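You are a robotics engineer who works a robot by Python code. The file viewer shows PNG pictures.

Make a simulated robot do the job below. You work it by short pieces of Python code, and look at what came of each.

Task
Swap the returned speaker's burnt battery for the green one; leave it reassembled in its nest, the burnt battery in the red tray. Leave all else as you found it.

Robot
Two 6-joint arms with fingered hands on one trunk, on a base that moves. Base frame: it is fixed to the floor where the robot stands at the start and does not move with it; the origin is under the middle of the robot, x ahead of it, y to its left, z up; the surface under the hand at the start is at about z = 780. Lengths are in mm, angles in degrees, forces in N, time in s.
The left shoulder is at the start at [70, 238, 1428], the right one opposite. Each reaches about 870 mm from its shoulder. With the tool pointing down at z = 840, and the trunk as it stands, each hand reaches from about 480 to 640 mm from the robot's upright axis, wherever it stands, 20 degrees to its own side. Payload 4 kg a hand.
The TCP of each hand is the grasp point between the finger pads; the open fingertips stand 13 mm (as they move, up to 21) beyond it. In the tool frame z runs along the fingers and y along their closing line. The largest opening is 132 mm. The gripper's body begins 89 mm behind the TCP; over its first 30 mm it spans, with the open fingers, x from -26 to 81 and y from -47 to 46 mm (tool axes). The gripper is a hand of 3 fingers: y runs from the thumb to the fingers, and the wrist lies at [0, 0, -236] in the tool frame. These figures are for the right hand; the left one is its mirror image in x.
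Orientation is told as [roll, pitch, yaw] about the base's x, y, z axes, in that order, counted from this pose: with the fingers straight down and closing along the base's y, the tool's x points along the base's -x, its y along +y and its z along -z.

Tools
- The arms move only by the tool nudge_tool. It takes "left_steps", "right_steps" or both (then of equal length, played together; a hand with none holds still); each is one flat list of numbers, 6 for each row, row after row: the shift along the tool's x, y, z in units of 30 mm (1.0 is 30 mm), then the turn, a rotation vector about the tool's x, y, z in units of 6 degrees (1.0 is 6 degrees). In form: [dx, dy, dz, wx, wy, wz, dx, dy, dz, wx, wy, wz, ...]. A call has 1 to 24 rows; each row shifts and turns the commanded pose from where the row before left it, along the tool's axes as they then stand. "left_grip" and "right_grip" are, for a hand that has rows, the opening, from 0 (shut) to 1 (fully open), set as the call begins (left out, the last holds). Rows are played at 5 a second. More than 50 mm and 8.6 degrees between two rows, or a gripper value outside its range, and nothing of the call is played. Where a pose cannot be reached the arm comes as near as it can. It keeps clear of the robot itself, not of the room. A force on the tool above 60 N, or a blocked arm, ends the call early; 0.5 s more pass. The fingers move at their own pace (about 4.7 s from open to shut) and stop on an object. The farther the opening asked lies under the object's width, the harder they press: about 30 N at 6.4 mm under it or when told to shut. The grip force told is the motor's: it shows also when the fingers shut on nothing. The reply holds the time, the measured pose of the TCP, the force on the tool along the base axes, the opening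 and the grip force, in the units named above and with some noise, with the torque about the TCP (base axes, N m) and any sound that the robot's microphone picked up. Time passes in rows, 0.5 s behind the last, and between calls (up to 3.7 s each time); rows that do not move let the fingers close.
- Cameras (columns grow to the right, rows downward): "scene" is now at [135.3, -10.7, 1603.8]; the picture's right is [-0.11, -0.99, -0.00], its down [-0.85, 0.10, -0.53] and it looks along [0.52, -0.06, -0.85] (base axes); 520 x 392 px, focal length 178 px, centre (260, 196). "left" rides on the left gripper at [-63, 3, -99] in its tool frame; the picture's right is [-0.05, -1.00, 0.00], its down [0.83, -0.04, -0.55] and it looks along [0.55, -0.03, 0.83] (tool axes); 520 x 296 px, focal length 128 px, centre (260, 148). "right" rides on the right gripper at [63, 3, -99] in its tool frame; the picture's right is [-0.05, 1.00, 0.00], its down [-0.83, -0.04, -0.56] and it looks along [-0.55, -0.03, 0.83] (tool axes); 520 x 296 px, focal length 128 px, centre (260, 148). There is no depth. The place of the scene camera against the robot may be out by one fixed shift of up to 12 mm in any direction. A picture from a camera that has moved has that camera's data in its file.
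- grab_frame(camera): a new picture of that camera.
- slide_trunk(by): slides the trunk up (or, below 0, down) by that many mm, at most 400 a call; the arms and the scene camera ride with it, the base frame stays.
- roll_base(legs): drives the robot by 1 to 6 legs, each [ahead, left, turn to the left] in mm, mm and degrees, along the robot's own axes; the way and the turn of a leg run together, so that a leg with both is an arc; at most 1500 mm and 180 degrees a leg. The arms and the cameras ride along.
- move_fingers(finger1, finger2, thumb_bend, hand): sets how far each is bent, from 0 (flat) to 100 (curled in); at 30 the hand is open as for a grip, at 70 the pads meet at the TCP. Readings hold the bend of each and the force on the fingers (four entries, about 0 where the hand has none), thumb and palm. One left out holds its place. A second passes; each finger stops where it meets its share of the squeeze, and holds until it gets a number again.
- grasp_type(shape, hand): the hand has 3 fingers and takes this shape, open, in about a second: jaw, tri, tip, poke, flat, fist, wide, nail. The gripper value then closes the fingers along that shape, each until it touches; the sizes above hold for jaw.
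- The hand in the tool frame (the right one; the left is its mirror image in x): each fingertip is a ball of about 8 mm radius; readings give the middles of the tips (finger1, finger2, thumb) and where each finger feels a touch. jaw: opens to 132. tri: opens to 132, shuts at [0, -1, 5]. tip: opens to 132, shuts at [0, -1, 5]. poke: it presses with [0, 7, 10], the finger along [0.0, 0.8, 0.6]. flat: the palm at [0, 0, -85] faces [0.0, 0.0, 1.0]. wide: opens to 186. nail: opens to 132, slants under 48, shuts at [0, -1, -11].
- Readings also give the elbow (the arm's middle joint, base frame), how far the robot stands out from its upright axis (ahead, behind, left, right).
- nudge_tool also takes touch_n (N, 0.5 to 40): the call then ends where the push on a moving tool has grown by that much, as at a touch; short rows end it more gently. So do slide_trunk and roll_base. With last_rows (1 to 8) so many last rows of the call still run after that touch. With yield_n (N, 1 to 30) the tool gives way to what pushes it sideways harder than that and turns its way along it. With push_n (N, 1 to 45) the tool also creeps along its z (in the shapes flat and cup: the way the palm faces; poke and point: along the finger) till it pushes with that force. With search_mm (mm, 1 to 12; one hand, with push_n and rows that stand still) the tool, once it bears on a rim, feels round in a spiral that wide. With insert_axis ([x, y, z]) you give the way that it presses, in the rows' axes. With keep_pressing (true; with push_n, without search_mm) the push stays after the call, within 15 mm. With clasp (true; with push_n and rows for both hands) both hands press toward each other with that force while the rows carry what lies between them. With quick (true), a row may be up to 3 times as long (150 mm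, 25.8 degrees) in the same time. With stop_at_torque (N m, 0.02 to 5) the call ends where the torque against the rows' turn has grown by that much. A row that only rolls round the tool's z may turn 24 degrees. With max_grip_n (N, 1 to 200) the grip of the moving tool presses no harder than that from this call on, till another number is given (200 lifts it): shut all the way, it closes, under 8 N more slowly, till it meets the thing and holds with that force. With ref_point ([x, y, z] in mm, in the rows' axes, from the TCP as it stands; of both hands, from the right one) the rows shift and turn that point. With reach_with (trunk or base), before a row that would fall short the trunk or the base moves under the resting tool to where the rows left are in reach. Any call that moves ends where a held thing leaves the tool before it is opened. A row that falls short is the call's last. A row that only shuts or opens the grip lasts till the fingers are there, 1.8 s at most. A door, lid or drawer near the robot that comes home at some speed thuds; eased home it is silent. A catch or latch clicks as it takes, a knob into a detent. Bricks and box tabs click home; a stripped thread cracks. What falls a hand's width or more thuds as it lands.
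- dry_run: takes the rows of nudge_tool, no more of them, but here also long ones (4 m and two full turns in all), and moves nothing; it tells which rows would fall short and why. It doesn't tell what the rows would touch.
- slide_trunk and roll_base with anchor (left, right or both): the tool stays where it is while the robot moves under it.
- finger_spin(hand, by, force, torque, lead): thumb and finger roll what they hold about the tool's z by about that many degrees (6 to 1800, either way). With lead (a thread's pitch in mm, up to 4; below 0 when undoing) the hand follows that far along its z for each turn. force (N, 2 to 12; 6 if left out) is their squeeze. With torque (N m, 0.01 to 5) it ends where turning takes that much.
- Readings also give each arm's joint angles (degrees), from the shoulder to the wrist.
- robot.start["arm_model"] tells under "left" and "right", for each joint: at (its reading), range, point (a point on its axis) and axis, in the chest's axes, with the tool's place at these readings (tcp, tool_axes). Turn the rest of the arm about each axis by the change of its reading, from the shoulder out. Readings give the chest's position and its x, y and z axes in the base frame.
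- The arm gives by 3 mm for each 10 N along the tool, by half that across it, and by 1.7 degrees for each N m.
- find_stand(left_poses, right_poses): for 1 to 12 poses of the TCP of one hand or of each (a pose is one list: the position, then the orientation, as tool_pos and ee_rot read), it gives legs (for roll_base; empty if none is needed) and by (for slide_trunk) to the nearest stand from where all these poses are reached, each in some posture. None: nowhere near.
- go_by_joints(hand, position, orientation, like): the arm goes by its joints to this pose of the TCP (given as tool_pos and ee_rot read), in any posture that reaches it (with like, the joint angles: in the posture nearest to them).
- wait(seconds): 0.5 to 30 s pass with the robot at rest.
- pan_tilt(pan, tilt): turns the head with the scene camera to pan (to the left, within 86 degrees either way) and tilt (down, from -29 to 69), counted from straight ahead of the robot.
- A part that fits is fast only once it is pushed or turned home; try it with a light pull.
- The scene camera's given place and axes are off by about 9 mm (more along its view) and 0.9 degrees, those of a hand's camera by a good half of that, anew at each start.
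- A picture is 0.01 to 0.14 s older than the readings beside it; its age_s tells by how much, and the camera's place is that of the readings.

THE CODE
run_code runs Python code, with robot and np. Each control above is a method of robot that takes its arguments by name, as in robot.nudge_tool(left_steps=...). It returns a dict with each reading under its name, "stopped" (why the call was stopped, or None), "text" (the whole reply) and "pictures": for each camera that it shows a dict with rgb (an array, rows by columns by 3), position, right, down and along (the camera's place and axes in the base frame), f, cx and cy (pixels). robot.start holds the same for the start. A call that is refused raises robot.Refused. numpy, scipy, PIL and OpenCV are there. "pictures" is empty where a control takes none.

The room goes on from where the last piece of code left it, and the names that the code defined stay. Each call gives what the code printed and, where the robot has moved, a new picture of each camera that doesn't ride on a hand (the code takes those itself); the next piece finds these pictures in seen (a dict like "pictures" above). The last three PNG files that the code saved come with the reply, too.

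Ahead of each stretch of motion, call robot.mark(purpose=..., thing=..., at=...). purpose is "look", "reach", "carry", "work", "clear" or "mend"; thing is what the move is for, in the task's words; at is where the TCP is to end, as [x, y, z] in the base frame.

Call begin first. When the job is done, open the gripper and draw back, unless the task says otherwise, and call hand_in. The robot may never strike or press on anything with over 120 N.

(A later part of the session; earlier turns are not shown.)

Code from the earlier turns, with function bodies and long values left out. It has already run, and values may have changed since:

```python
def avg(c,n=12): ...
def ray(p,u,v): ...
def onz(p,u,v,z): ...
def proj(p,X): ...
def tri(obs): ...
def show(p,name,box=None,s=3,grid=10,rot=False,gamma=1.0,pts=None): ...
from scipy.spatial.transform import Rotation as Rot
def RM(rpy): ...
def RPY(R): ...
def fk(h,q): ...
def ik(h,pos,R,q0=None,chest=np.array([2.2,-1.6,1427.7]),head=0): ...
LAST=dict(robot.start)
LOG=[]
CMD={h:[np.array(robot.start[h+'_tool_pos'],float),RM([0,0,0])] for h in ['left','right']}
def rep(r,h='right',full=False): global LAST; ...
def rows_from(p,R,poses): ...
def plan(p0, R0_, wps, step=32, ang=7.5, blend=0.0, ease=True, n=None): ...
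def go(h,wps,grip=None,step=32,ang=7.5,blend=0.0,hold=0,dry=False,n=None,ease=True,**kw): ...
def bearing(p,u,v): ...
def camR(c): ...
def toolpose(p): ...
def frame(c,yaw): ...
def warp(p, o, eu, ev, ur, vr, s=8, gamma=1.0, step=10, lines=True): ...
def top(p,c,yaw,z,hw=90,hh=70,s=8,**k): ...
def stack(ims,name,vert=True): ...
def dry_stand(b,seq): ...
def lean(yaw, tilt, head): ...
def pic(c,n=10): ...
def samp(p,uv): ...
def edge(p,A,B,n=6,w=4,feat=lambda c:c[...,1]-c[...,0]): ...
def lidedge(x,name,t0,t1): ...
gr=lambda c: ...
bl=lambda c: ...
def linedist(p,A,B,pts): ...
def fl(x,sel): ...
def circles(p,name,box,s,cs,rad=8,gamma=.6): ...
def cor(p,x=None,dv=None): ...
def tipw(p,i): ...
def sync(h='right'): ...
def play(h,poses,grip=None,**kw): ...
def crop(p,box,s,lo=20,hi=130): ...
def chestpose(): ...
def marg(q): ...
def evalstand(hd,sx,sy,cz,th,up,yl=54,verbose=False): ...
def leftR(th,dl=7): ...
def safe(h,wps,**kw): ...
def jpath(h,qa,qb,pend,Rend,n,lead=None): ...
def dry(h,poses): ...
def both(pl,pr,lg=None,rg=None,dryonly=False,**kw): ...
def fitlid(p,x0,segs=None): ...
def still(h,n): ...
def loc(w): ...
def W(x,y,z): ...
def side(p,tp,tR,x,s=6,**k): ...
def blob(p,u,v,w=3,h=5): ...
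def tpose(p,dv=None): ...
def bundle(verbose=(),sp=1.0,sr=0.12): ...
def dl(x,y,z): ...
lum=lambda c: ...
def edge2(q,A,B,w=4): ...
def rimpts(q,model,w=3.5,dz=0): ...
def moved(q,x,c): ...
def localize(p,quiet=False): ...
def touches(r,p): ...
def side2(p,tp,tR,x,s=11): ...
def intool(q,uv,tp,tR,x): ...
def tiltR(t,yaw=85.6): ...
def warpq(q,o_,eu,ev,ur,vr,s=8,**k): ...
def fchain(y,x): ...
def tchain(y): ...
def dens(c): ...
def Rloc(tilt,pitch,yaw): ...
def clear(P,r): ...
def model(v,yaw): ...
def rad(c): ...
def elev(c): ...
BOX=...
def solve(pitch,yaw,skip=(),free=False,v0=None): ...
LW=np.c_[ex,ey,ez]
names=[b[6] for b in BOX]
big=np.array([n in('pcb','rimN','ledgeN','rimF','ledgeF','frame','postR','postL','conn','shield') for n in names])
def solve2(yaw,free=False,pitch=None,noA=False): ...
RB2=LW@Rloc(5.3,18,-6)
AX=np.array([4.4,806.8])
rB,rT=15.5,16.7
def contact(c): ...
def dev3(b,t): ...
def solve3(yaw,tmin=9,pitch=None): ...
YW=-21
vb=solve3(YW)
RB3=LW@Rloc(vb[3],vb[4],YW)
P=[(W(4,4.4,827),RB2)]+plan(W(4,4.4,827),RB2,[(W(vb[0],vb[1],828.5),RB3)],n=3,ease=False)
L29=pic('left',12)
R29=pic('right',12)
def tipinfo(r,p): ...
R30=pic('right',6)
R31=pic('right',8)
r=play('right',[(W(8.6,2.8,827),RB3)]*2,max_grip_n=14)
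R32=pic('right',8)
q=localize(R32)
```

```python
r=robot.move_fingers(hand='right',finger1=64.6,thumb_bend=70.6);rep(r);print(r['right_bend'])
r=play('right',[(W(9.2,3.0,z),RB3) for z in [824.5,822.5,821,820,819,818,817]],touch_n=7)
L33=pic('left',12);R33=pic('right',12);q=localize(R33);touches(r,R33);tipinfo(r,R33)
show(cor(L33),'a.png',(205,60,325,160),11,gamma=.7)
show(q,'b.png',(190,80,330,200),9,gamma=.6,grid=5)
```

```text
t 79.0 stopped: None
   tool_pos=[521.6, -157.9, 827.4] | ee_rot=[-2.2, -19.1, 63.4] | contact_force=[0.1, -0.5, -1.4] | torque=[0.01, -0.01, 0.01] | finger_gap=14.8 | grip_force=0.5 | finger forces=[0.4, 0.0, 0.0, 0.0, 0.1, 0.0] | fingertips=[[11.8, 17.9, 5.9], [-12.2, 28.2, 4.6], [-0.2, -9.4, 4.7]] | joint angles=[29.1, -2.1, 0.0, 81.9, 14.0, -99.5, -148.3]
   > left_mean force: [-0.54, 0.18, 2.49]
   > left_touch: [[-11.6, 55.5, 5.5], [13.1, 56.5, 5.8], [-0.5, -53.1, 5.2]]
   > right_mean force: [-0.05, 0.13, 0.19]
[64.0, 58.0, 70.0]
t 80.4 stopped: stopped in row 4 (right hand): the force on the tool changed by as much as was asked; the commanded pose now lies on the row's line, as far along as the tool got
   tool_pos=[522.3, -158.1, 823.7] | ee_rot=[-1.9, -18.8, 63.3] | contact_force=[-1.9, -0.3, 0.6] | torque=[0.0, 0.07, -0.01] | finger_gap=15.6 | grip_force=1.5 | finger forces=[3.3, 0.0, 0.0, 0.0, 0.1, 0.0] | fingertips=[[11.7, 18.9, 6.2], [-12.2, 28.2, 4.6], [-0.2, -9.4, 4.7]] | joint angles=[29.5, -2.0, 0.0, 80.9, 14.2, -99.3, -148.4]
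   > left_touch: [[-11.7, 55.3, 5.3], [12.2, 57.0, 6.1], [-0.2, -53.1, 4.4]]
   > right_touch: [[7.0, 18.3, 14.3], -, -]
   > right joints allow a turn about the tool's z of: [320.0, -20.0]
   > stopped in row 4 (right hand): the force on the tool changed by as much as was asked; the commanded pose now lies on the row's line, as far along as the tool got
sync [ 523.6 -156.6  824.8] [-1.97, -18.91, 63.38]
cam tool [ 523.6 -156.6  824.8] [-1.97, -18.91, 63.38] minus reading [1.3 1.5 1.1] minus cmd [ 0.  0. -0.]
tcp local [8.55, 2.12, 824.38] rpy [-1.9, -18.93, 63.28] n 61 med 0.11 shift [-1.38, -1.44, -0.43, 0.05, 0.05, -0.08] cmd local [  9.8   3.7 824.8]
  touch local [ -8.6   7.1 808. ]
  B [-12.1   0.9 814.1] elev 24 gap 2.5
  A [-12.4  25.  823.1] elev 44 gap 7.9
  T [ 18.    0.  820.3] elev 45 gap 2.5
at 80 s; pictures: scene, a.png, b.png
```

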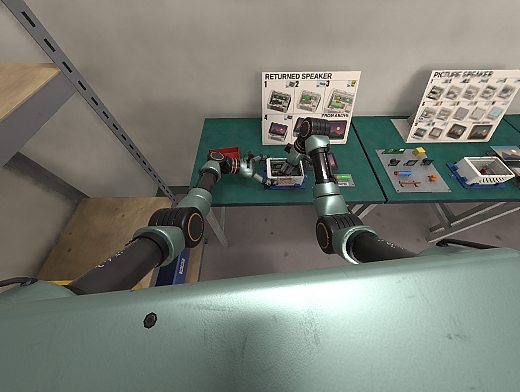

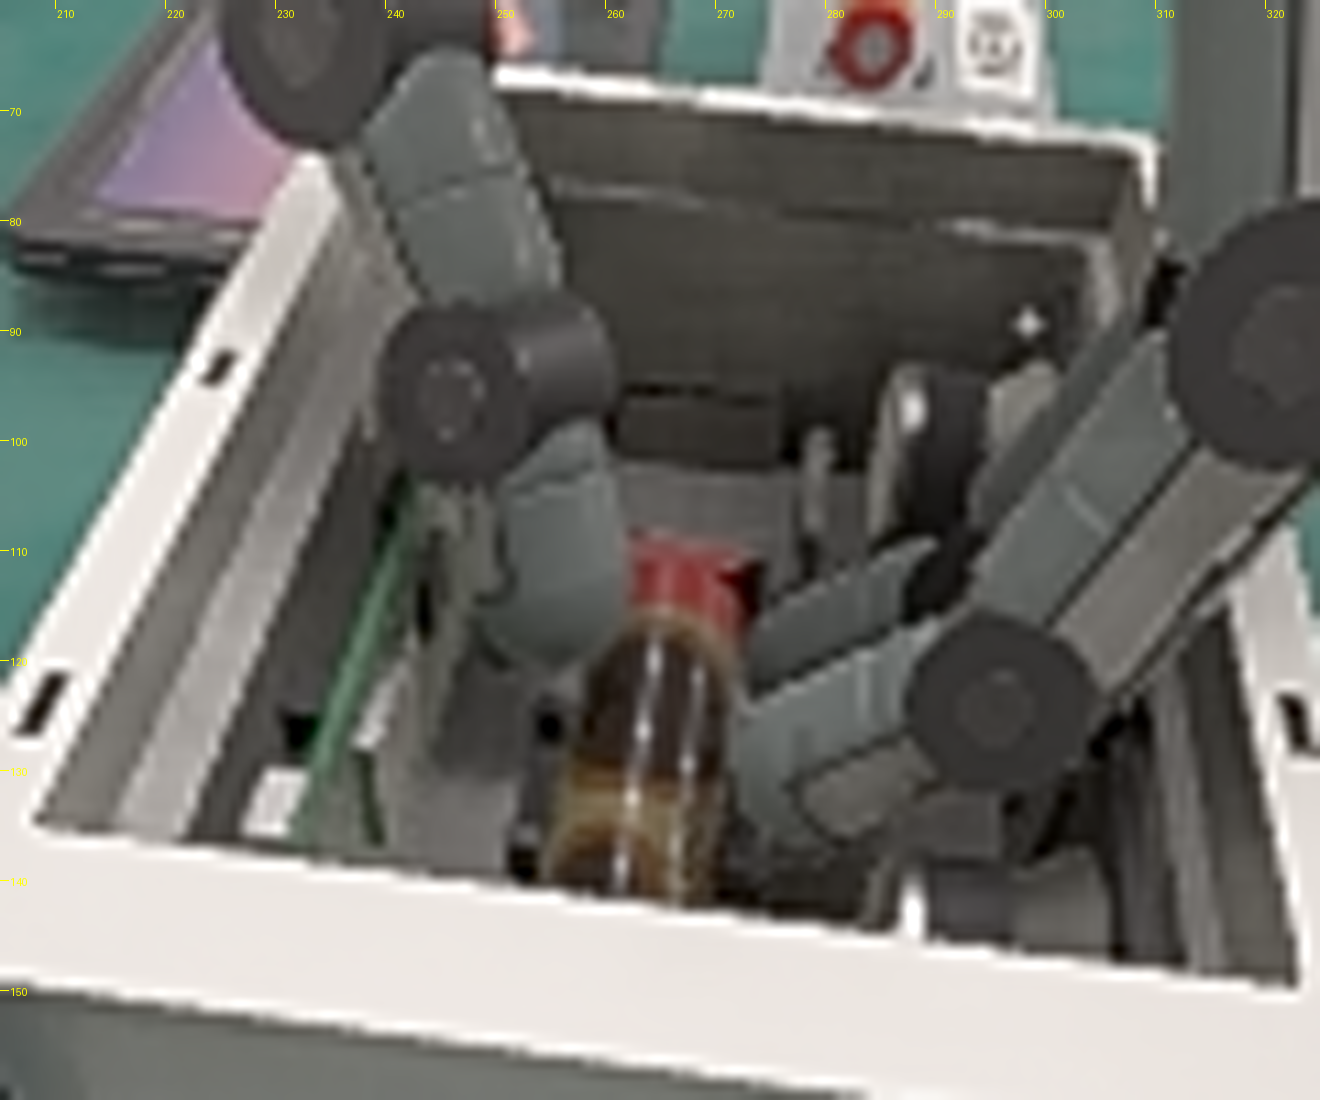

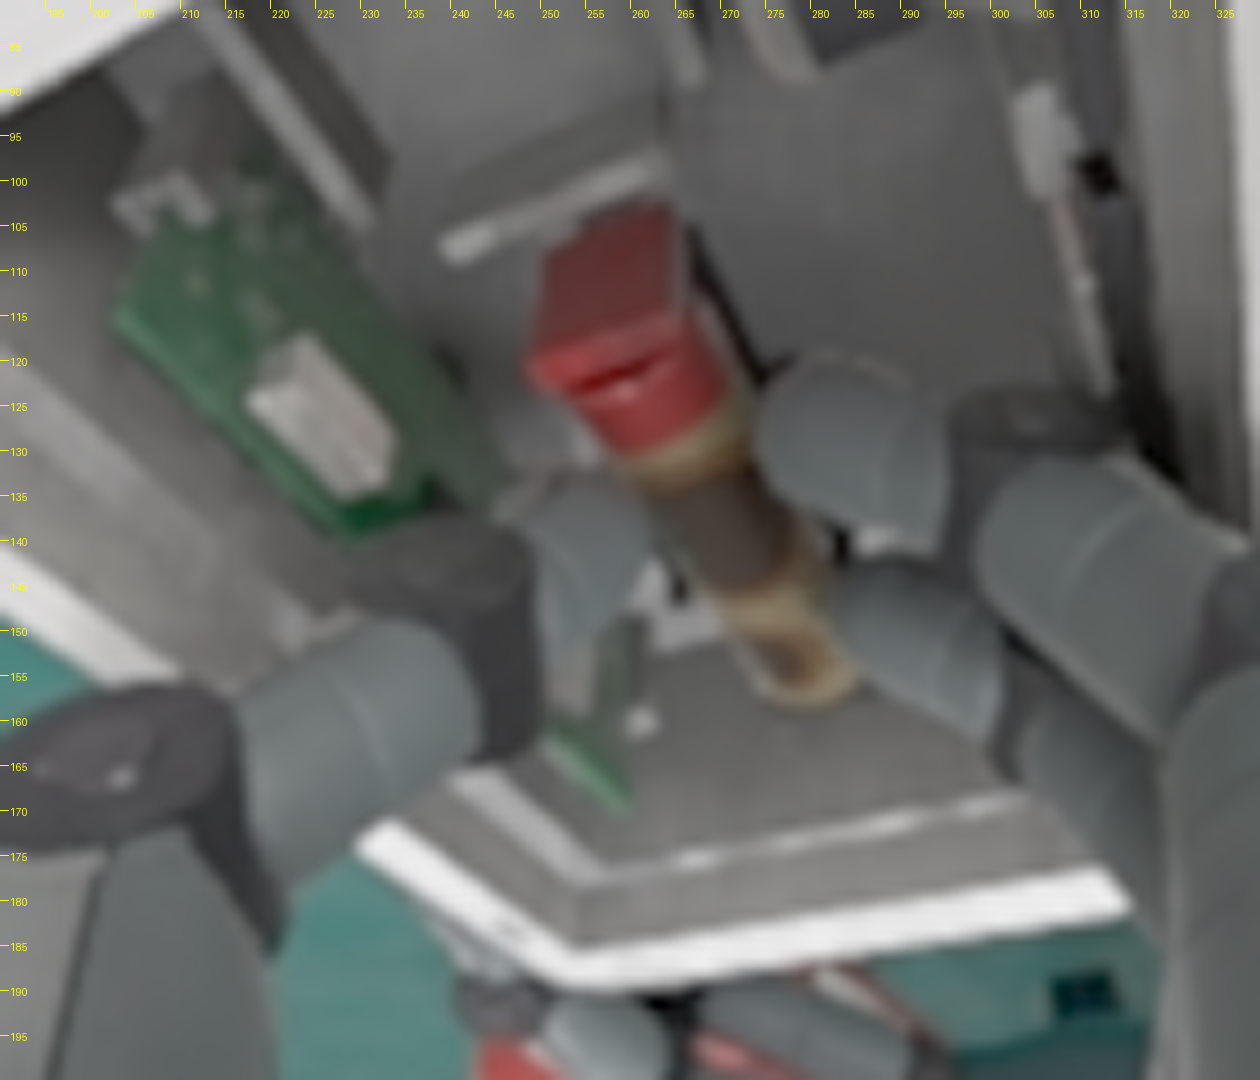

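```python
import inspect
print(LAST['text'])
R34=pic('right');localize(R34);L34=pic('left')
show(R34,'r34.png',(110,20,410,296),3);show(L34,'l34.png',(110,0,410,296),3)
print(BOX)
```

```text
time: 80.4
left_tool_pos: [516.3, -110.1, 824.0]
left_ee_rot: [1.1, -69.7, -89.1]
left_contact_force: [-0.5, 0.5, 2.0]
left_torque: [-0.02, -0.03, -0.09]
left_finger_gap: 103.1
left_grip_force: 22.2
left_shape: jaw
left_bend: [38.0, 38.0, 40.0]
left_finger forces: [8.6, 13.5, 0.1, 0.0, 19.8, 0.0]
left_fingertips: [[-12.1, 60.2, 4.9], [12.2, 61.0, 5.0], [-0.1, -59.0, 5.5]]
left_touch: [[-11.7, 55.3, 5.3], [12.2, 57.0, 6.1], [-0.2, -53.1, 4.4]]
left_joint angles: [40.1, -12.3, 0.0, 35.0, 63.1, -73.6, -10.0]
left_elbow: [213.4, 173.7, 1011.3]
right_tool_pos: [522.3, -158.1, 823.7]
right_ee_rot: [-1.9, -18.8, 63.3]
right_contact_force: [-1.9, -0.3, 0.6]
right_torque: [0.0, 0.07, -0.01]
right_finger_gap: 15.6
right_grip_force: 1.5
right_shape: fingers
right_bend: [63.0, 58.0, 70.0]
right_finger forces: [3.3, 0.0, 0.0, 0.0, 0.1, 0.0]
right_fingertips: [[11.7, 18.9, 6.2], [-12.2, 28.2, 4.6], [-0.2, -9.4, 4.7]]
right_touch: [[7.0, 18.3, 14.3], -, -]
right_joint angles: [29.5, -2.0, 0.0, 80.9, 14.2, -99.3, -148.4]
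right_elbow: [173.9, -227.3, 968.4]
right joints allow a turn about the tool's z of: [320.0, -20.0]
trunk travel left (down, up): [-678.0, 262.0]
robot x, y, heading: [-82.4, 0.3, 0.1]
stands out: [674.0, 249.0, 303.0, 295.0]
chest position: [-78.9, -0.4, 1231.8]
chest axes: [[1.0, 0.0023, -0.0026], [-0.0023, 1.0, 0.0002], [0.0026, -0.0002, 1.0]]
head pan, tilt: [-6.4, 58.1]
stopped in row 4 (right hand): the force on the tool changed by as much as was asked; the commanded pose now lies on the row's line, as far along as the tool got
cam tool [ 523.6 -156.6  824.8] [-1.97, -18.91, 63.38] minus reading [1.3 1.5 1.1] minus cmd [ 0.  0. -0.]
tcp local [8.55, 2.1, 824.39] rpy [-1.85, -18.9, 63.27] n 61 med 0.11 shift [-1.38, -1.46, -0.42, 0.04, 0.1, -0.08] cmd local [  9.8   3.7 824.8]
[(32.3, 34, -48.5, 52, 790, 828, 'pcb'), (30, 33, 12, 30.4, 808, 822.5, 'shield'), (26.3, 33, -34.4, -19.8, 818, 825.3, 'conn'), (-54, -45.9, -75, 75, 790, 843, 'rimN'), (-50, -42.5, -75, 75, 790, 831.9, 'ledgeN'), (46.8, 55, -75, 75, 790, 843, 'rimF'), (41, 50, -75, 75, 790, 831.9, 'ledgeF'), (-8.6, -4.9, 7.4, 28.4, 790, 810.3, 'clipN'), (13.7, 17.4, 7.4, 28.4, 790, 810.3, 'clipF'), (-4.9, 13.7, -21, -16.3, 790, 815.5, 'red'), (-50, 50, -75, 75, 780, 796, 'floor'), (-54, 54, -75, -68.7, 790, 843, 'rimR'), (-54, 54, 59, 75, 790, 843, 'rimL'), (-45, -40.9, -65, 56, 790, 824.2, 'frame'), (-41, -36, -33, -22, 790, 822.5, 'postR'), (-41, -36, 14, 25, 790, 822.5, 'postL'), (-41, -20, -58, -36, 790, 820, 'drvR'), (-41, -20, 32, 56, 790, 820, 'drvL')]
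at 80 s; pictures: r34.png, l34.png
```

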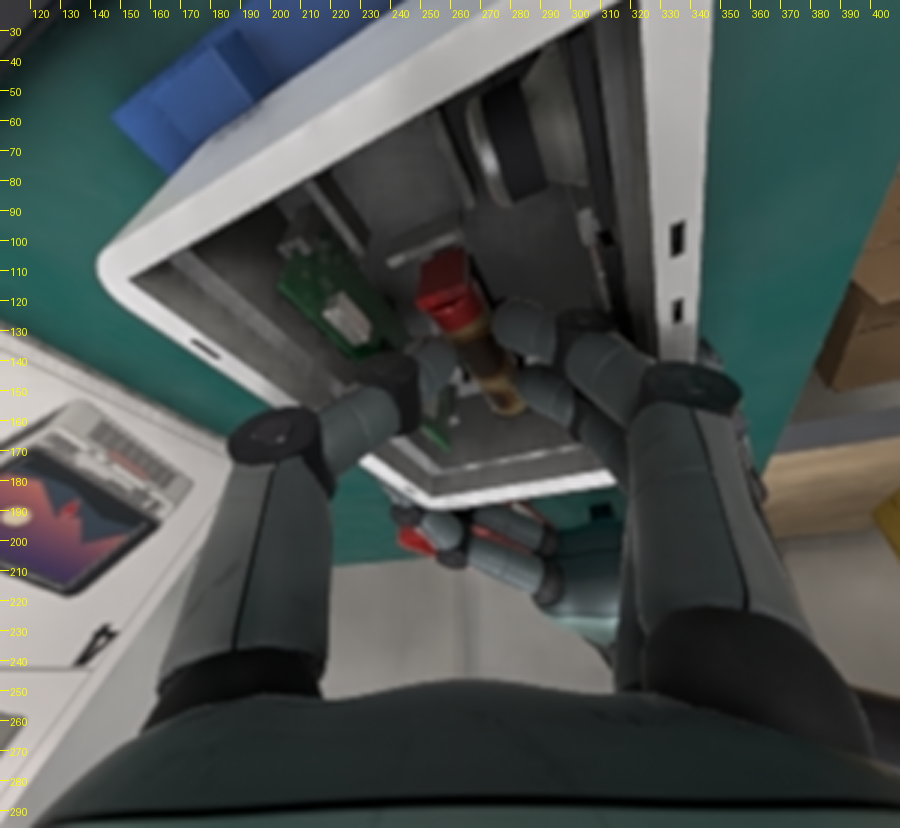

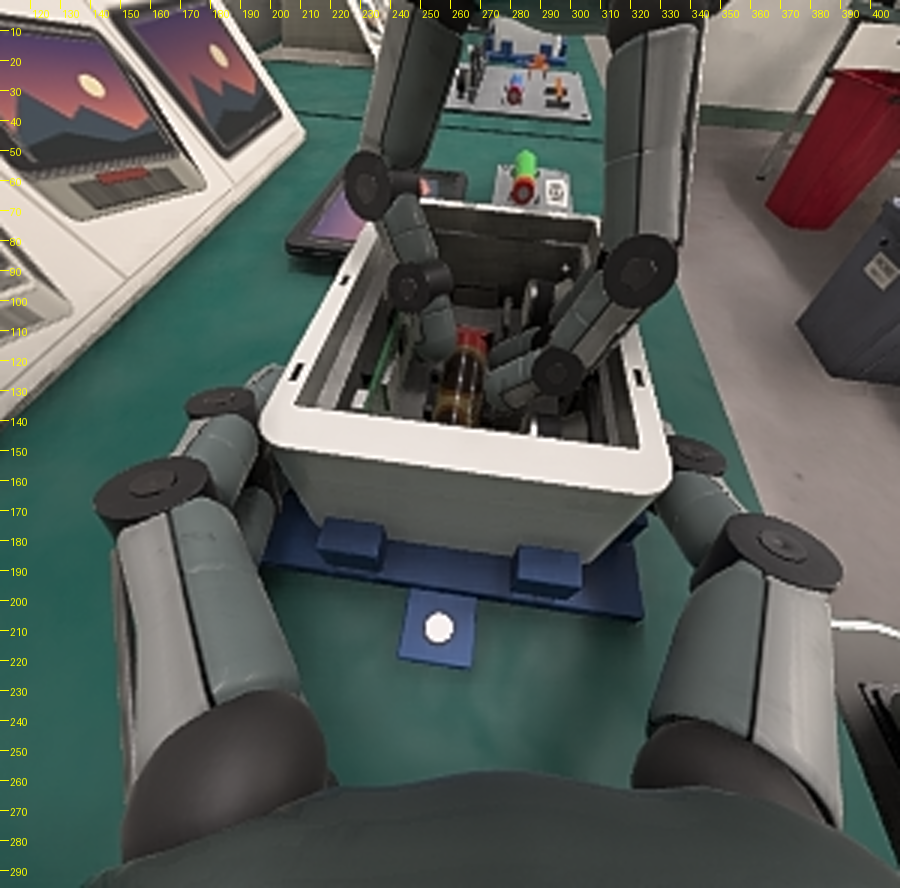

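```python
CMD['right']=[R34['tp2'].copy(),RB3.copy()]
p0=CMD['right'][0]
ps=[(p0+dl(0,-2,0.2),RB3),(p0+dl(0,-4,-0.3),RB3),(p0+dl(0,-4.2,-2),RB3),(p0+dl(0,-4.2,-3.5),RB3),(p0+dl(0,-4.2,-4.6),RB3)]
if dry('right',ps):
    robot.mark(purpose='reach',thing='burnt battery',at=ps[-1][0].tolist())
    r=play('right',ps,touch_n=4)
    R35=pic('right');localize(R35);tipinfo(r,R35);touches(r,R35)
    L35=pic('left');show(R35,'r35.png',(190,70,370,200),5);show(L35,'l35.png',(200,50,340,160),6)
```

```text
5 rows; max 2.1 mm 0.0 deg; every row is in reach
right fingertips at the last pose, as now bent (base frame): [[502.0, -161.0, 810.0], [504.0, -137.0, 819.0], [531.0, -165.0, 817.0]]
t 81.7 stopped: None
   tool_pos=[522.2, -162.6, 821.1] | ee_rot=[-2.1, -19.1, 63.4] | contact_force=[0.1, -0.2, 2.5] | torque=[0.02, 0.07, 0.02] | finger_gap=12.3 | grip_force=1.5 | finger forces=[2.1, 0.0, 0.0, 0.1, 1.0, 0.0] | fingertips=[[11.9, 17.0, 4.7], [-12.2, 28.2, 4.6], [-0.2, -9.4, 4.7]] | joint angles=[29.1, -1.4, 0.0, 80.9, 14.8, -98.8, -148.6]
   > left_touch: [[-10.8, 54.6, 5.3], [13.2, 57.2, 6.1], [0.2, -53.1, 5.7]]
   > right_touch: [[11.1, 10.1, 8.1], -, [3.9, -3.7, 8.3]]
   > right joints allow a turn about the tool's z of: [320.0, -20.0]
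cam tool [ 521.5 -161.1  822.9] [-2.17, -18.9, 63.34] minus reading [-0.7  1.5  1.8] minus cmd [-0.3  1.1  3.1]
tcp local [8.63, -1.84, 822.3] rpy [-2.07, -18.95, 63.25] n 60 med 0.13 shift [0.42, -0.89, -0.62, 0.08, 0.06, -0.05] cmd local [  8.5  -2.1 819.8]
  B [-10.5  -4.4 813.4] elev 24 gap 0.8
  A [-12.3  21.1 820.9] elev 40 gap 6.4
  T [ 18.1  -3.9 818.2] elev 40 gap 1.2
  touch local [ -3.4  -5.3 810.7]
  touch local [ 11.9  -4.3 813.3]
at 82 s; pictures: scene, r35.png, l35.png
```

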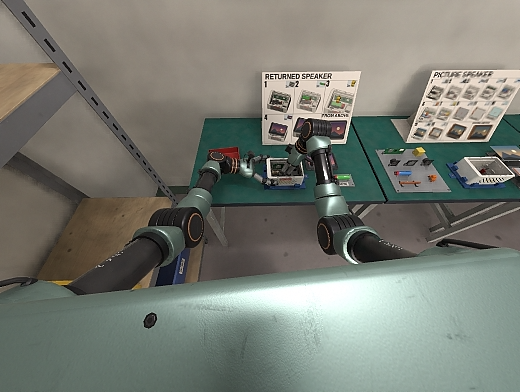

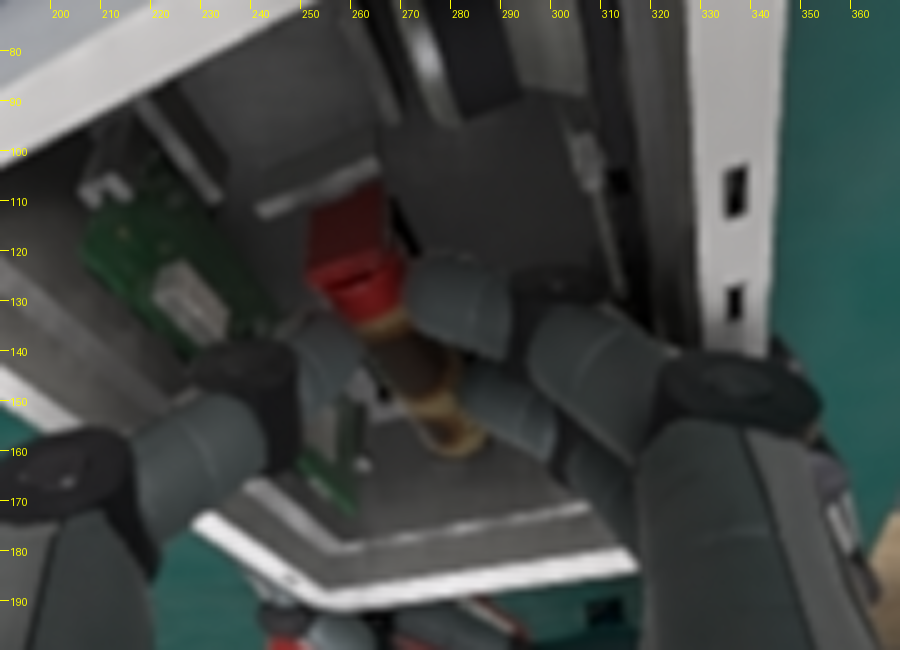

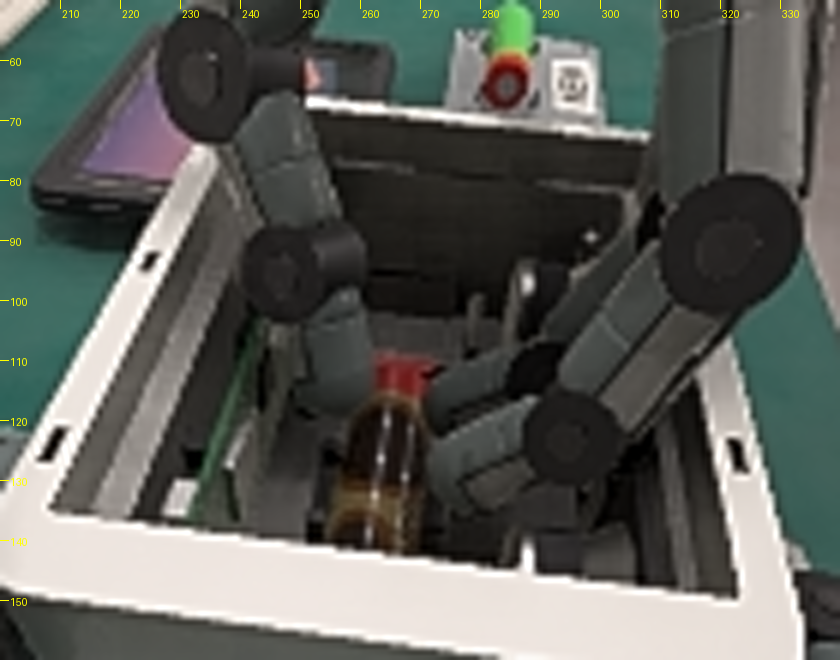

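```python
def chk(v,yaw=-21):
    B,A_,T_=model(np.array(v,float),yaw)
    out=[]
    for n,c,r_ in(('B',B,7+2.4*big),('A',A_,7.8+1.6*big),('T',T_,8+1.5*big)):
        cl=clear(dens(c),r_);i=np.argsort(cl)[:2];out.append(n+' '+','.join('%s %.1f'%(names[k],cl[k]) for k in i))
    print(np.round(v,1).tolist(),'elev %.0f %.0f gap %.1f %.1f'%(elev(B[0]),elev(T_[0]),rad(B[0])-rB,rad(T_[0])-rT),'dev %.1f'%dev3(B[0],T_[0]),out)
chk([8.63,-1.84,822.3,9.2,17,17,28.2,9.4])
chk([8.63,-1.84,820.3,9.2,17,18,28.2,10.6])
chk([8.63,-1.84,819.3,9.2,17,18,28.2,11.2])
chk([8.63,-1.84,818.3,9.2,17,18.4,28.2,11.8])
chk([9.6,-1.84,818.3,9.2,17,19.4,28.2,10.8])
print(rB,rT,AX)
```

```text
[8.6, -1.8, 822.3, 9.2, 17.0, 17.0, 28.2, 9.4] elev 22 41 gap 0.5 1.3 dev 31.4 ['B rimN 0.7,ledgeN 2.2', 'A clipN 2.7,drvL 4.8', 'T pcb 0.9,conn 2.0']
[8.6, -1.8, 820.3, 9.2, 17.0, 18.0, 28.2, 10.6] elev 14 34 gap 0.7 1.0 dev 24.0 ['B rimN -0.5,ledgeN 1.0', 'A clipN 0.9,drvL 4.3', 'T pcb -0.6,conn 0.4']
[8.6, -1.8, 819.3, 9.2, 17.0, 18.0, 28.2, 11.2] elev 10 30 gap 0.5 0.9 dev 20.6 ['B rimN -0.9,ledgeN 0.5', 'A clipN -0.0,drvL 4.1', 'T pcb -1.4,conn -0.3']
[8.6, -1.8, 818.3, 9.2, 17.0, 18.4, 28.2, 11.8] elev 7 27 gap 0.7 1.0 dev 17.2 ['B rimN -1.5,ledgeN -0.1', 'A clipN -0.9,drvL 3.9', 'T pcb -2.1,conn -1.1']
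[9.6, -1.8, 818.3, 9.2, 17.0, 19.4, 28.2, 10.8] elev 6 26 gap 0.7 1.0 dev 17.1 ['B rimN -1.0,ledgeN 0.3', 'A clipN -1.4,drvL 4.2', 'T pcb -2.3,conn -0.9']
15.5 16.7 [  4.4 806.8]
at 82 s; pictures: none, as the robot has not moved
```

```python
p0=CMD['right'][0].copy()
ps=[(p0+dl(0.1*k,0,-1.1*k),RB3) for k in (1,2,3,4)]
r=play('right',ps,touch_n=7)
R36=pic('right');localize(R36);tipinfo(r,R36);touches(r,R36)
print(r['left_contact_force'],r['right_bend'])
L36=pic('left');show(R36,'r36.png',(190,70,370,200),5);show(L36,'l36.png',(200,50,340,160),6)
```

```text
t 82.9 stopped: None
   tool_pos=[523.1, -161.6, 821.0] | ee_rot=[-1.8, -18.9, 63.4] | contact_force=[-1.6, -0.6, 7.6] | torque=[-0.01, 0.3, 0.02] | finger_gap=12.6 | grip_force=6.1 | finger forces=[8.4, 0.0, 0.1, 0.0, 3.6, 0.0] | fingertips=[[11.7, 16.0, 5.0], [-12.2, 28.2, 4.6], [-0.3, -8.8, 3.3]] | joint angles=[29.3, -1.4, 0.0, 80.2, 14.8, -98.5, -148.7]
   > left_touch: [[-11.1, 54.9, 4.8], [14.0, 58.0, 6.0], [0.1, -52.9, 5.0]]
   > right_touch: [[15.7, 49.0, -29.6], -, [0.1, -25.4, -6.8]]
   > right joints allow a turn about the tool's z of: [320.0, -20.0]
cam tool [ 523.6 -161.   820.6] [-2.0, -19.01, 63.48] minus reading [ 0.5  0.6 -0.4] minus cmd [1.3 1.3 5.2]
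tcp local [9.37, -1.84, 820.37] rpy [-1.96, -18.96, 63.18] n 61 med 0.14 shift [-0.86, -1.03, -0.22, -0.03, 0.06, -0.29] cmd local [  8.9  -2.1 815.4]
  B [ -8.8  -4.5 811.3] elev 19 gap -1.6
  A [-11.6  21.1 819.1] elev 38 gap 4.6
  T [ 18.1  -4.  817.6] elev 38 gap 0.8
  touch local [-45.9  -5.2 841.6]
  touch local [ 31.7 -13.7 827.6]
[0.3, 0.2, 1.7] [65.0, 58.0, 69.0]
at 83 s; pictures: scene, r36.png, l36.png
```

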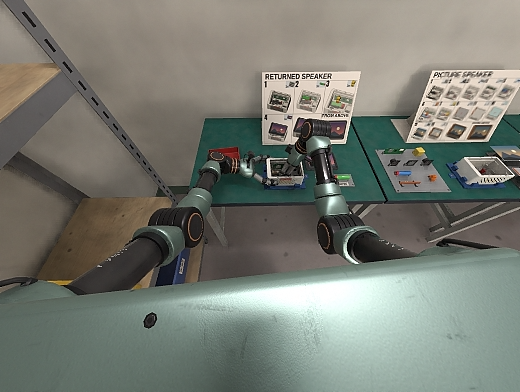

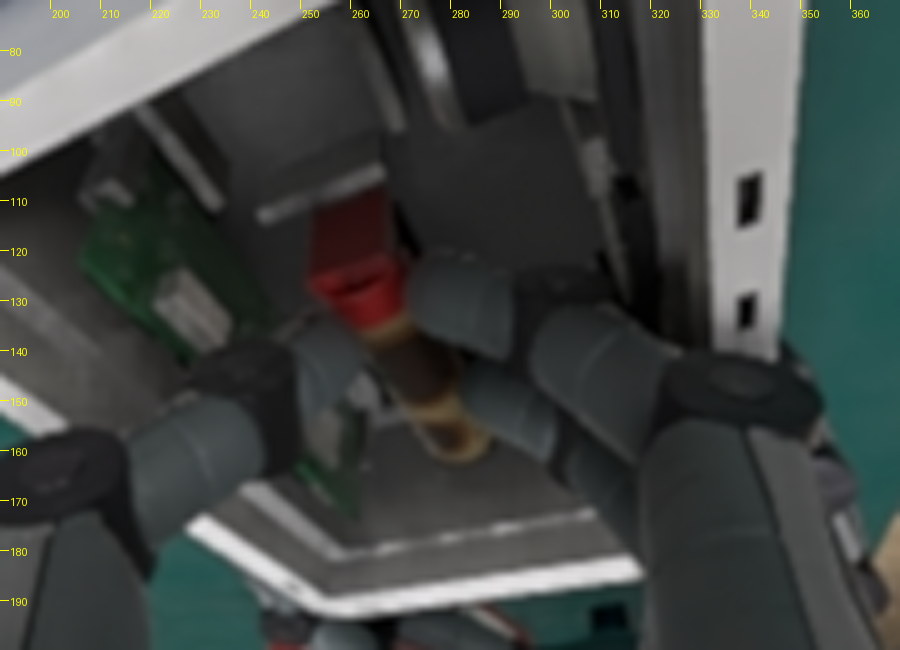

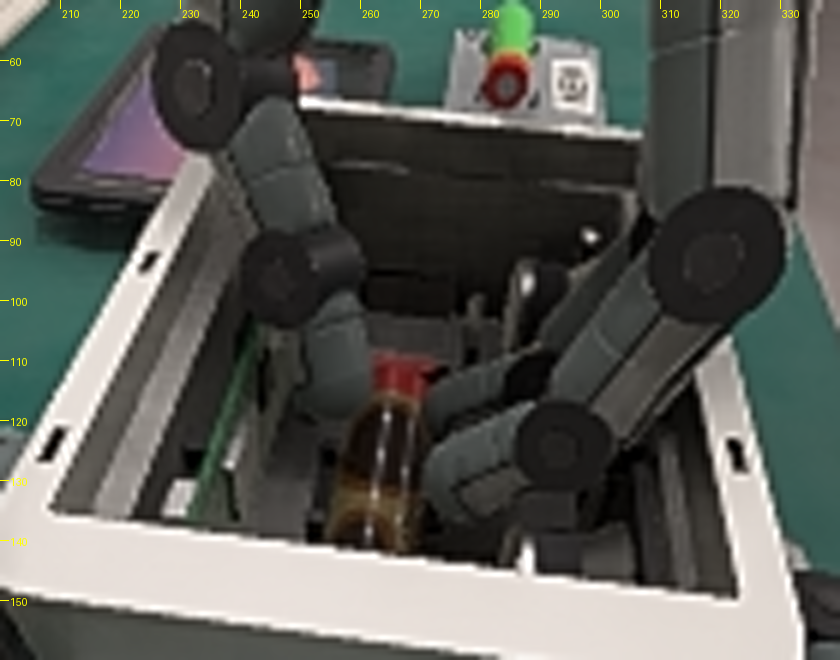

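```python
r=robot.move_fingers(finger1=73,thumb_bend=76,hand='right');rep(r)
R37=pic('right');localize(R37);tipinfo(r,R37);touches(r,R37)
print(r['left_contact_force'],r['right_bend'])
L37=pic('left');show(R37,'r37.png',(190,70,370,200),5);show(L37,'l37.png',(200,50,340,160),6)
```

```text
t 83.8 stopped: None
   tool_pos=[523.2, -161.9, 820.0] | ee_rot=[-2.1, -19.0, 63.4] | contact_force=[-0.1, -0.9, 6.6] | torque=[-0.01, 0.05, 0.0] | finger_gap=9.6 | grip_force=7.3 | finger forces=[7.5, 0.1, 0.0, 0.1, 7.9, 0.0] | fingertips=[[11.9, 18.3, 6.4], [-12.2, 28.2, 4.6], [-0.3, -4.3, 1.6]] | joint angles=[29.2, -1.3, 0.0, 80.4, 14.8, -98.3, -148.8]
   > left_mean force: [0.85, 0.41, 1.54]
   > left_touch: [[-11.2, 54.8, 5.5], [13.2, 58.4, 6.1], [-0.2, -53.5, 5.1]]
   > right_mean force: [-0.14, -1.31, 6.44]
   > right_touch: [[10.5, 13.1, 8.1], -, [3.6, 0.0, 5.2]]
cam tool [ 524.9 -162.1  821.9] [-2.21, -19.02, 63.26] minus reading [ 1.7 -0.2  1.9] minus cmd [2.6 0.1 6.5]
tcp local [10.17, -2.68, 820.33] rpy [-2.08, -18.96, 63.16] n 60 med 0.17 shift [-1.46, -0.79, -1.58, 0.0, 0.14, -0.06] cmd local [  8.9  -2.1 815.4]
  B [ -9.9  -4.2 809.8] elev 12 gap -0.9
  A [-10.7  20.3 819. ] elev 39 gap 3.9
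  T [ 14.5  -3.6 819.1] elev 51 gap -0.8
  touch local [ -4.4  -4.5 808.8]
  touch local [  9.7  -4.3 814.3]
[0.4, 0.2, 0.6] [64.0, 58.0, 73.0]
at 84 s; pictures: scene, r37.png, l37.png
```

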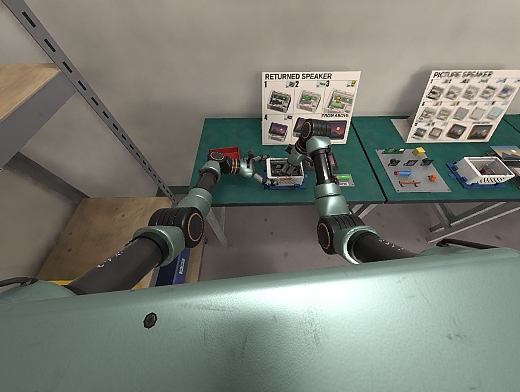

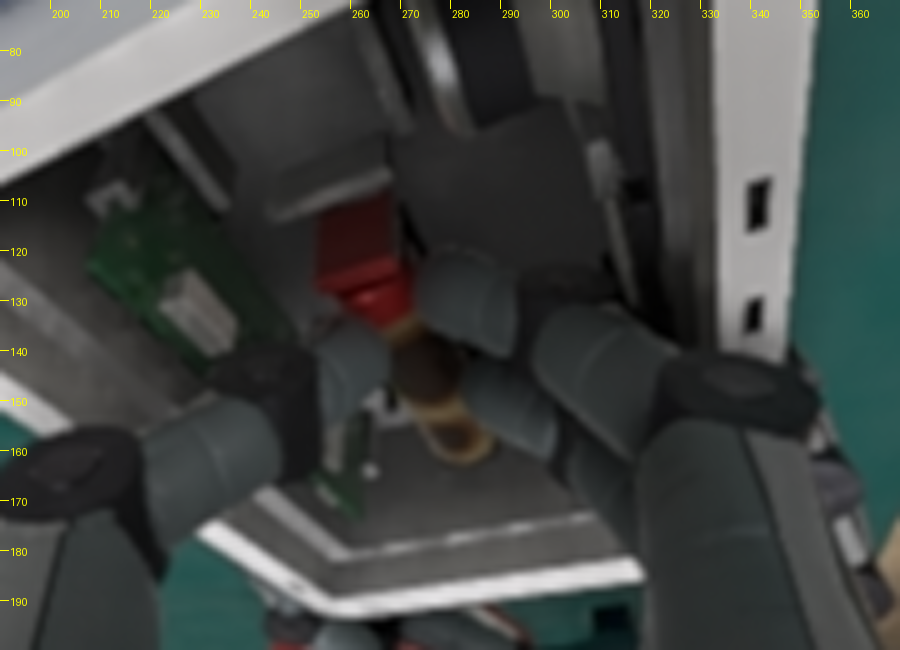

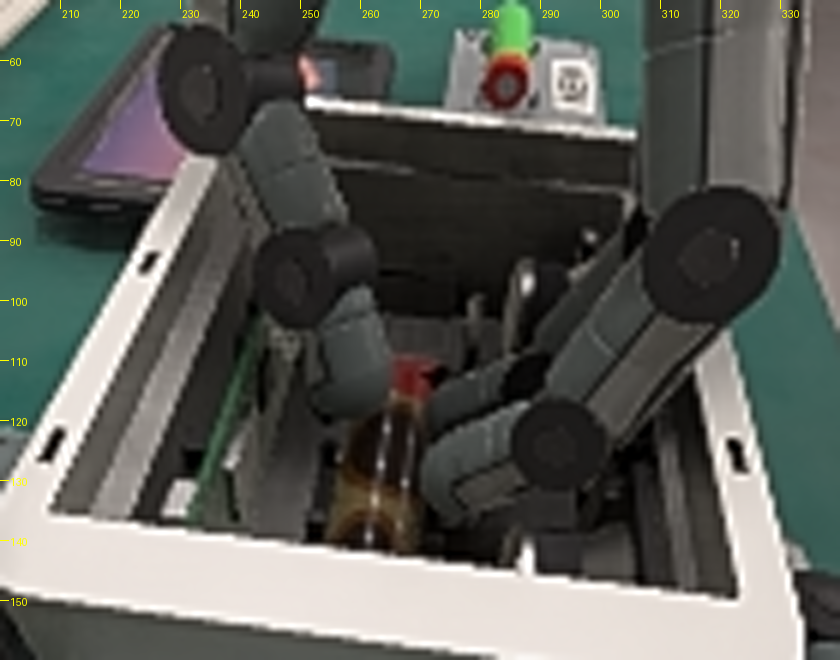

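```python
for i,l in enumerate(LOG):
    extra=[x for x in l['text'].split('\n') if 'sound' in x.lower() or 'heard' in x.lower() or 'micro' in x.lower()]
    print(i,l['time'],np.round(loc(l['right_tool_pos']),1).tolist(),l['right_contact_force'],l['right_finger_gap'],l['right_grip_force'],l['right_finger forces'],l['right_fingertips'],str(l['stopped'])[:40],extra)
```

```text
0.8, 0.1] 120.4 0.0 [0.1, 0.1, 0.0, 0.1, 0.1, 0.0] [[11.8, 62.8, 8.1], [-12.3, 62.2, 7.7], [0.1, -59.9, 7.1]] None []
3 8.2 [0.9, -1.7, 869.5] [-0.6, -0.2, -0.7] 122.5 0.1 [0.0, 0.0, 0.1, 0.0, 0.0, 0.0] [[12.1, 69.2, 4.9], [-11.7, 69.1, 5.1], [-0.1, -71.0, 3.6]] None []
4 10.1 [-0.0, 0.6, 851.5] [-0.1, 0.0, 0.3] 122.5 0.0 [0.0, 0.0, 0.1, 0.1, 0.0, 0.0] [[12.1, 69.2, 4.9], [-11.7, 69.1, 5.1], [-0.1, -71.0, 3.6]] None []
5 12.0 [0.2, 0.7, 851.4] [0.9, 0.5, -0.3] 105.3 5.9 [2.8, 3.0, 0.1, 0.0, 4.9, 0.0] [[11.8, 60.3, 5.9], [-11.2, 60.3, 5.7], [-0.5, -61.2, 4.0]] None []
6 14.1 [0.1, -0.4, 856.2] [0.2, 0.7, -3.5] 102.3 18.3 [8.3, 8.3, 0.1, 0.0, 16.7, 0.0] [[12.4, 58.5, 6.3], [-11.6, 59.0, 6.3], [0.2, -61.1, 5.0]] None []
7 15.6 [1.5, 0.3, 853.3] [0.6, 0.4, -3.7] 102.9 4.0 [2.3, 2.5, 0.0, 0.0, 4.1, 0.0] [[12.2, 59.2, 4.6], [-12.4, 59.3, 4.7], [-0.4, -62.5, 4.8]] None []
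8 16.2 [0.6, -0.2, 851.7] [-0.3, 0.5, 0.5] 104.6 4.1 [2.0, 2.1, 0.0, 0.0, 3.8, 0.1] [[12.0, 60.5, 5.0], [-10.7, 59.2, 5.3], [0.5, -61.6, 5.4]] None []
9 17.9 [0.0, 0.8, 852.7] [-0.1, 1.1, 0.7] 109.5 0.0 [0.0, 0.0, 0.0, 0.0, 0.1, 0.1] [[11.8, 62.5, 5.7], [-12.3, 63.2, 4.3], [0.4, -64.3, 4.1]] None []
10 19.1 [0.0, 0.7, 852.6] [-0.5, -0.1, -0.2] 104.6 5.0 [2.3, 2.3, 0.0, 0.0, 4.1, 0.0] [[11.9, 59.8, 4.3], [-11.6, 59.8, 5.0], [0.1, -62.7, 4.2]] None []
11 20.2 [1.0, 0.2, 857.9] [-0.4, 0.7, -1.4] 104.5 5.1 [1.6, 2.1, 0.0, 0.1, 3.2, 0.0] [[13.5, 59.2, 6.4], [-12.4, 59.4, 5.9], [0.1, -62.7, 4.2]] None []
12 20.8 [1.2, 0.6, 855.9] [0.1, 0.3, 2.9] 104.6 4.7 [2.3, 2.8, 0.0, 0.1, 5.3, 0.0] [[13.5, 59.2, 6.4], [-12.4, 59.4, 5.9], [0.1, -62.7, 4.2]] None []
13 22.2 [0.3, 0.0, 854.6] [-0.1, 0.6, 0.3] 125.3 0.1 [0.0, 0.1, 0.0, 0.0, 0.1, 0.1] [[12.3, 71.4, 4.9], [-11.1, 71.3, 3.5], [-0.1, -72.7, 4.0]] None []
14 22.9 [-0.8, -1.1, 868.1] [-0.1, 0.0, -0.6] 125.4 0.1 [0.0, 0.0, 0.0, 0.0, 0.1, 0.1] [[12.3, 71.4, 4.9], [-11.1, 71.3, 3.5], [-0.1, -72.7, 4.0]] None []
15 26.1 [-1.5, -0.0, 868.3] [0.2, -1.1, 0.5] 125.4 0.1 [0.0, 0.0, 0.0, 0.0, 0.1, 0.0] [[12.3, 71.4, 4.9], [-11.1, 71.3, 3.5], [-0.1, -72.7, 4.0]] None []
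16 30.7 [-1.5, -0.0, 868.1] [-0.6, -0.4, -0.9] 125.4 0.1 [0.0, 0.0, 0.0, 0.0, 0.0, 0.0] [[12.3, 71.4, 4.9], [-11.1, 71.3, 3.5], [-0.1, -72.7, 4.0]] None []
17 33.4 [-0.7, -0.2, 870.0] [-0.3, 0.1, -0.2] 125.4 0.2 [0.0, 0.0, 0.0, 0.0, 0.1, 0.1] [[12.3, 71.4, 4.9], [-11.1, 71.3, 3.5], [-0.1, -72.7, 4.0]] None []
18 34.8 [0.9, -2.4, 850.1] [0.2, 0.0, 0.7] 125.4 0.1 [0.1, 0.0, 0.0, 0.1, 0.1, 0.1] [[12.3, 71.4, 4.9], [-11.1, 71.3, 3.5], [-0.1, -72.7, 4.0]] None []
19 34.8 [0.9, -2.4, 850.1] [0.2, 0.0, 0.7] 125.4 0.1 [0.1, 0.0, 0.0, 0.1, 0.1, 0.1] [[12.3, 71.4, 4.9], [-11.1, 71.3, 3.5], [-0.1, -72.7, 4.0]] None []
20 37.2 [1.1, -2.3, 850.2] [1.4, 0.3, 1.3] 104.1 7.0 [3.0, 3.5, 0.1, 0.1, 6.2, 0.1] [[12.2, 58.9, 5.7], [-12.6, 59.4, 5.1], [0.1, -62.3, 5.2]] None []
21 37.2 [1.1, -2.3, 850.2] [1.4, 0.3, 1.3] 104.1 7.0 [3.0, 3.5, 0.1, 0.1, 6.2, 0.1] [[12.2, 58.9, 5.7], [-12.6, 59.4, 5.1], [0.1, -62.3, 5.2]] None []
22 39.3 [0.3, -1.1, 854.4] [3.3, 3.1, -14.2] 101.3 21.9 [11.7, 12.0, 0.0, 0.0, 20.8, 0.0] [[12.2, 58.9, 5.7], [-12.6, 59.4, 5.1], [-0.5, -60.0, 4.2]] None []
23 39.3 [0.3, -1.1, 854.4] [3.3, 3.1, -14.2] 101.3 21.9 [11.7, 12.0, 0.0, 0.0, 20.8, 0.0] [[12.2, 58.9, 5.7], [-12.6, 59.4, 5.1], [-0.5, -60.0, 4.2]] None []
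24 41.1 [1.2, -2.8, 863.8] [-0.5, 0.4, -1.6] 101.2 22.0 [10.2, 11.0, 0.0, 0.1, 21.5, 0.0] [[12.2, 58.9, 5.7], [-12.6, 59.4, 5.1], [-0.5, -60.0, 4.2]] None ['heard: pop']
25 41.1 [1.2, -2.8, 863.8] [-0.5, 0.4, -1.6] 101.2 22.0 [10.2, 11.0, 0.0, 0.1, 21.5, 0.0] [[12.2, 58.9, 5.7], [-12.6, 59.4, 5.1], [-0.5, -60.0, 4.2]] None ['heard: pop']
26 44.1 [80.9, -179.3, 833.0] [0.7, 0.6, -1.8] 101.2 21.7 [10.3, 10.9, 0.0, 0.0, 21.2, 0.0] [[12.2, 58.9, 5.7], [-12.6, 59.4, 5.1], [-0.5, -60.0, 4.2]] None []
27 44.1 [80.9, -179.3, 833.0] [0.7, 0.6, -1.8] 101.2 21.7 [10.3, 10.9, 0.0, 0.0, 21.2, 0.0] [[12.2, 58.9, 5.7], [-12.6, 59.4, 5.1], [-0.5, -60.0, 4.2]] None []
28 45.1 [81.4, -178.4, 801.6] [0.0, -0.5, -1.2] 101.2 22.2 [10.3, 10.9, 0.0, 0.1, 21.1, 0.1] [[12.2, 58.9, 5.7], [-12.6, 59.4, 5.1], [-0.5, -60.0, 4.2]] None []
29 46.4 [81.9, -179.9, 798.5] [0.3, 0.3, -1.4] 101.1 22.2 [10.3, 11.1, 0.0, 0.0, 21.3, 0.0] [[12.2, 58.9, 5.7], [-12.6, 59.4, 5.1], [-0.5, -60.0, 4.2]] stopped in row 4 (right hand): the force []
30 48.3 [80.4, -179.8, 797.2] [-0.5, 0.5, 0.1] 115.1 0.1 [0.0, 0.1, 0.1, 0.0, 0.0, 0.1] [[12.3, 65.6, 5.9], [-11.9, 65.7, 5.0], [-0.6, -66.6, 3.9]] None []
31 49.5 [74.1, -170.2, 835.4] [0.3, 0.6, 0.4] 115.2 0.1 [0.1, 0.0, 0.1, 0.0, 0.0, 0.0] [[12.3, 65.6, 5.9], [-11.9, 65.7, 5.0], [-0.6, -66.6, 3.9]] None []
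32 54.9 [5.5, 20.4, 866.7] [-0.6, -0.7, 0.2] 24.8 0.1 [0.0, 0.0, 0.0, 0.0, 0.0, 0.0] [[12.6, 20.6, 4.5], [-11.7, 20.5, 4.8], [0.1, -22.2, 4.2]] None []
33 56.9 [3.3, 16.8, 831.6] [-0.8, 0.9, 0.7] 17.6 0.0 [0.0, 0.0, 0.1, 0.0, 0.6, 0.0] [[12.3, 17.7, 4.9], [-11.2, 17.7, 5.2], [0.9, -18.0, 4.4]] None []
34 58.0 [4.3, 17.6, 832.6] [-0.6, 0.2, 1.6] 8.6 7.6 [4.4, 3.9, 0.0, 0.1, 6.7, 0.0] [[11.2, 14.3, 5.8], [-12.6, 13.1, 6.6], [-0.4, -13.1, 4.1]] None []
35 59.9 [5.2, 18.6, 841.6] [0.1, -0.4, 0.2] 9.6 21.8 [10.1, 9.7, 0.0, 0.0, 20.6, 0.0] [[11.2, 14.3, 5.8], [-12.6, 13.1, 6.6], [0.3, -10.9, 1.7]] None ['heard: pop']
36 59.9 [5.2, 18.6, 841.6] [0.1, -0.4, 0.2] 9.6 21.8 [10.1, 9.7, 0.0, 0.0, 20.6, 0.0] [[11.2, 14.3, 5.8], [-12.6, 13.1, 6.6], [0.3, -10.9, 1.7]] None ['heard: pop']
37 62.9 [-36.6, -148.1, 815.2] [0.7, 0.4, -0.7] 8.4 8.8 [4.4, 4.3, 0.1, 0.0, 12.4, 0.0] [[11.2, 14.3, 5.8], [-12.6, 13.1, 6.6], [0.3, -10.9, 1.7]] None []
38 64.7 [-36.7, -148.6, 806.9] [0.5, -0.2, 0.4] 8.5 9.1 [4.7, 4.4, 0.0, 0.0, 13.0, 0.1] [[11.2, 14.3, 5.8], [-12.6, 13.1, 6.6], [0.3, -10.9, 1.7]] stopped in row 6 (right hand): the force []
39 65.9 [-36.7, -148.7, 806.8] [-0.5, -0.7, -0.1] 21.6 0.0 [0.0, 0.1, 0.0, 0.1, 0.0, 0.0] [[12.2, 20.0, 5.5], [-12.4, 20.1, 5.9], [0.4, -20.0, 3.9]] None []
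40 68.7 [2.9, 6.4, 842.0] [0.1, -0.6, -0.2] 22.0 0.1 [0.0, 0.0, 0.2, 0.0, 0.0, 0.0] [[12.2, 20.0, 5.5], [-12.4, 20.1, 5.9], [0.4, -20.0, 3.9]] None []
41 70.5 [4.4, 3.5, 827.9] [0.6, -0.9, 0.8] 14.1 0.0 [0.3, 0.0, 0.1, 0.0, 0.0, 0.0] [[12.1, 15.2, 5.0], [-11.9, 14.8, 6.3], [1.0, -16.0, 3.9]] None []
42 71.6 [3.7, 4.1, 824.5] [1.7, 0.4, 1.7] 12.6 0.1 [2.8, 0.1, 0.0, 0.0, 1.7, 0.0] [[11.5, 14.7, 5.1], [-11.9, 14.8, 6.3], [-0.6, -14.7, 4.0]] stopped in row 3 (right hand): the force []
43 74.0 [3.1, 4.0, 824.7] [-2.1, 0.7, 5.2] 3.0 1.9 [1.6, 3.6, 0.0, 0.0, 2.0, 0.0] [[11.6, 10.7, 6.6], [-11.7, 8.9, 4.6], [0.6, -9.1, 4.4]] None []
44 75.0 [6.1, 2.8, 827.6] [-1.9, -0.4, 1.7] 1.2 1.9 [1.8, 0.0, 0.1, 0.0, 0.0, 0.1] [[12.1, 9.6, 5.3], [-12.0, 6.9, 5.0], [0.7, -7.8, 3.0]] stopped in row 4 (right hand): the held  []
45 76.3 [6.0, 2.6, 827.6] [0.9, -0.1, -0.3] 11.1 0.0 [0.0, 0.0, 0.1, 0.1, 0.1, 0.1] [[12.1, 12.7, 5.4], [-11.7, 8.4, 5.1], [0.0, -11.4, 4.3]] None []
46 77.2 [9.0, 3.8, 828.8] [0.0, 0.4, 0.7] 13.1 0.0 [0.0, 0.1, 0.1, 0.0, 0.0, 0.1] [[11.9, 14.4, 4.9], [-11.2, 10.7, 5.3], [0.0, -11.4, 4.3]] None []
47 78.1 [8.0, 2.1, 827.3] [0.3, 0.8, 0.0] 17.6 0.0 [0.1, 0.0, 0.0, 0.0, 0.1, 0.0] [[12.3, 20.2, 6.7], [-11.7, 23.7, 4.9], [0.0, -11.4, 4.3]] None []
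48 79.0 [7.9, 2.2, 827.4] [0.1, -0.5, -1.4] 14.8 0.5 [0.4, 0.0, 0.0, 0.0, 0.1, 0.0] [[11.8, 17.9, 5.9], [-12.2, 28.2, 4.6], [-0.2, -9.4, 4.7]] None []
49 80.4 [8.7, 2.0, 823.7] [-1.9, -0.3, 0.6] 15.6 1.5 [3.3, 0.0, 0.0, 0.0, 0.1, 0.0] [[11.7, 18.9, 6.2], [-12.2, 28.2, 4.6], [-0.2, -9.4, 4.7]] stopped in row 4 (right hand): the force []
50 81.7 [8.9, -2.5, 821.1] [0.1, -0.2, 2.5] 12.3 1.5 [2.1, 0.0, 0.0, 0.1, 1.0, 0.0] [[11.9, 17.0, 4.7], [-12.2, 28.2, 4.6], [-0.2, -9.4, 4.7]] None []
51 82.9 [9.7, -1.4, 821.0] [-1.6, -0.6, 7.6] 12.6 6.1 [8.4, 0.0, 0.1, 0.0, 3.6, 0.0] [[11.7, 16.0, 5.0], [-12.2, 28.2, 4.6], [-0.3, -8.8, 3.3]] None []
52 83.8 [9.9, -1.7, 820.0] [-0.1, -0.9, 6.6] 9.6 7.3 [7.5, 0.1, 0.0, 0.1, 7.9, 0.0] [[11.9, 18.3, 6.4], [-12.2, 28.2, 4.6], [-0.3, -4.3, 1.6]] None []
at 84 s; pictures: none, as the robot has not moved
```

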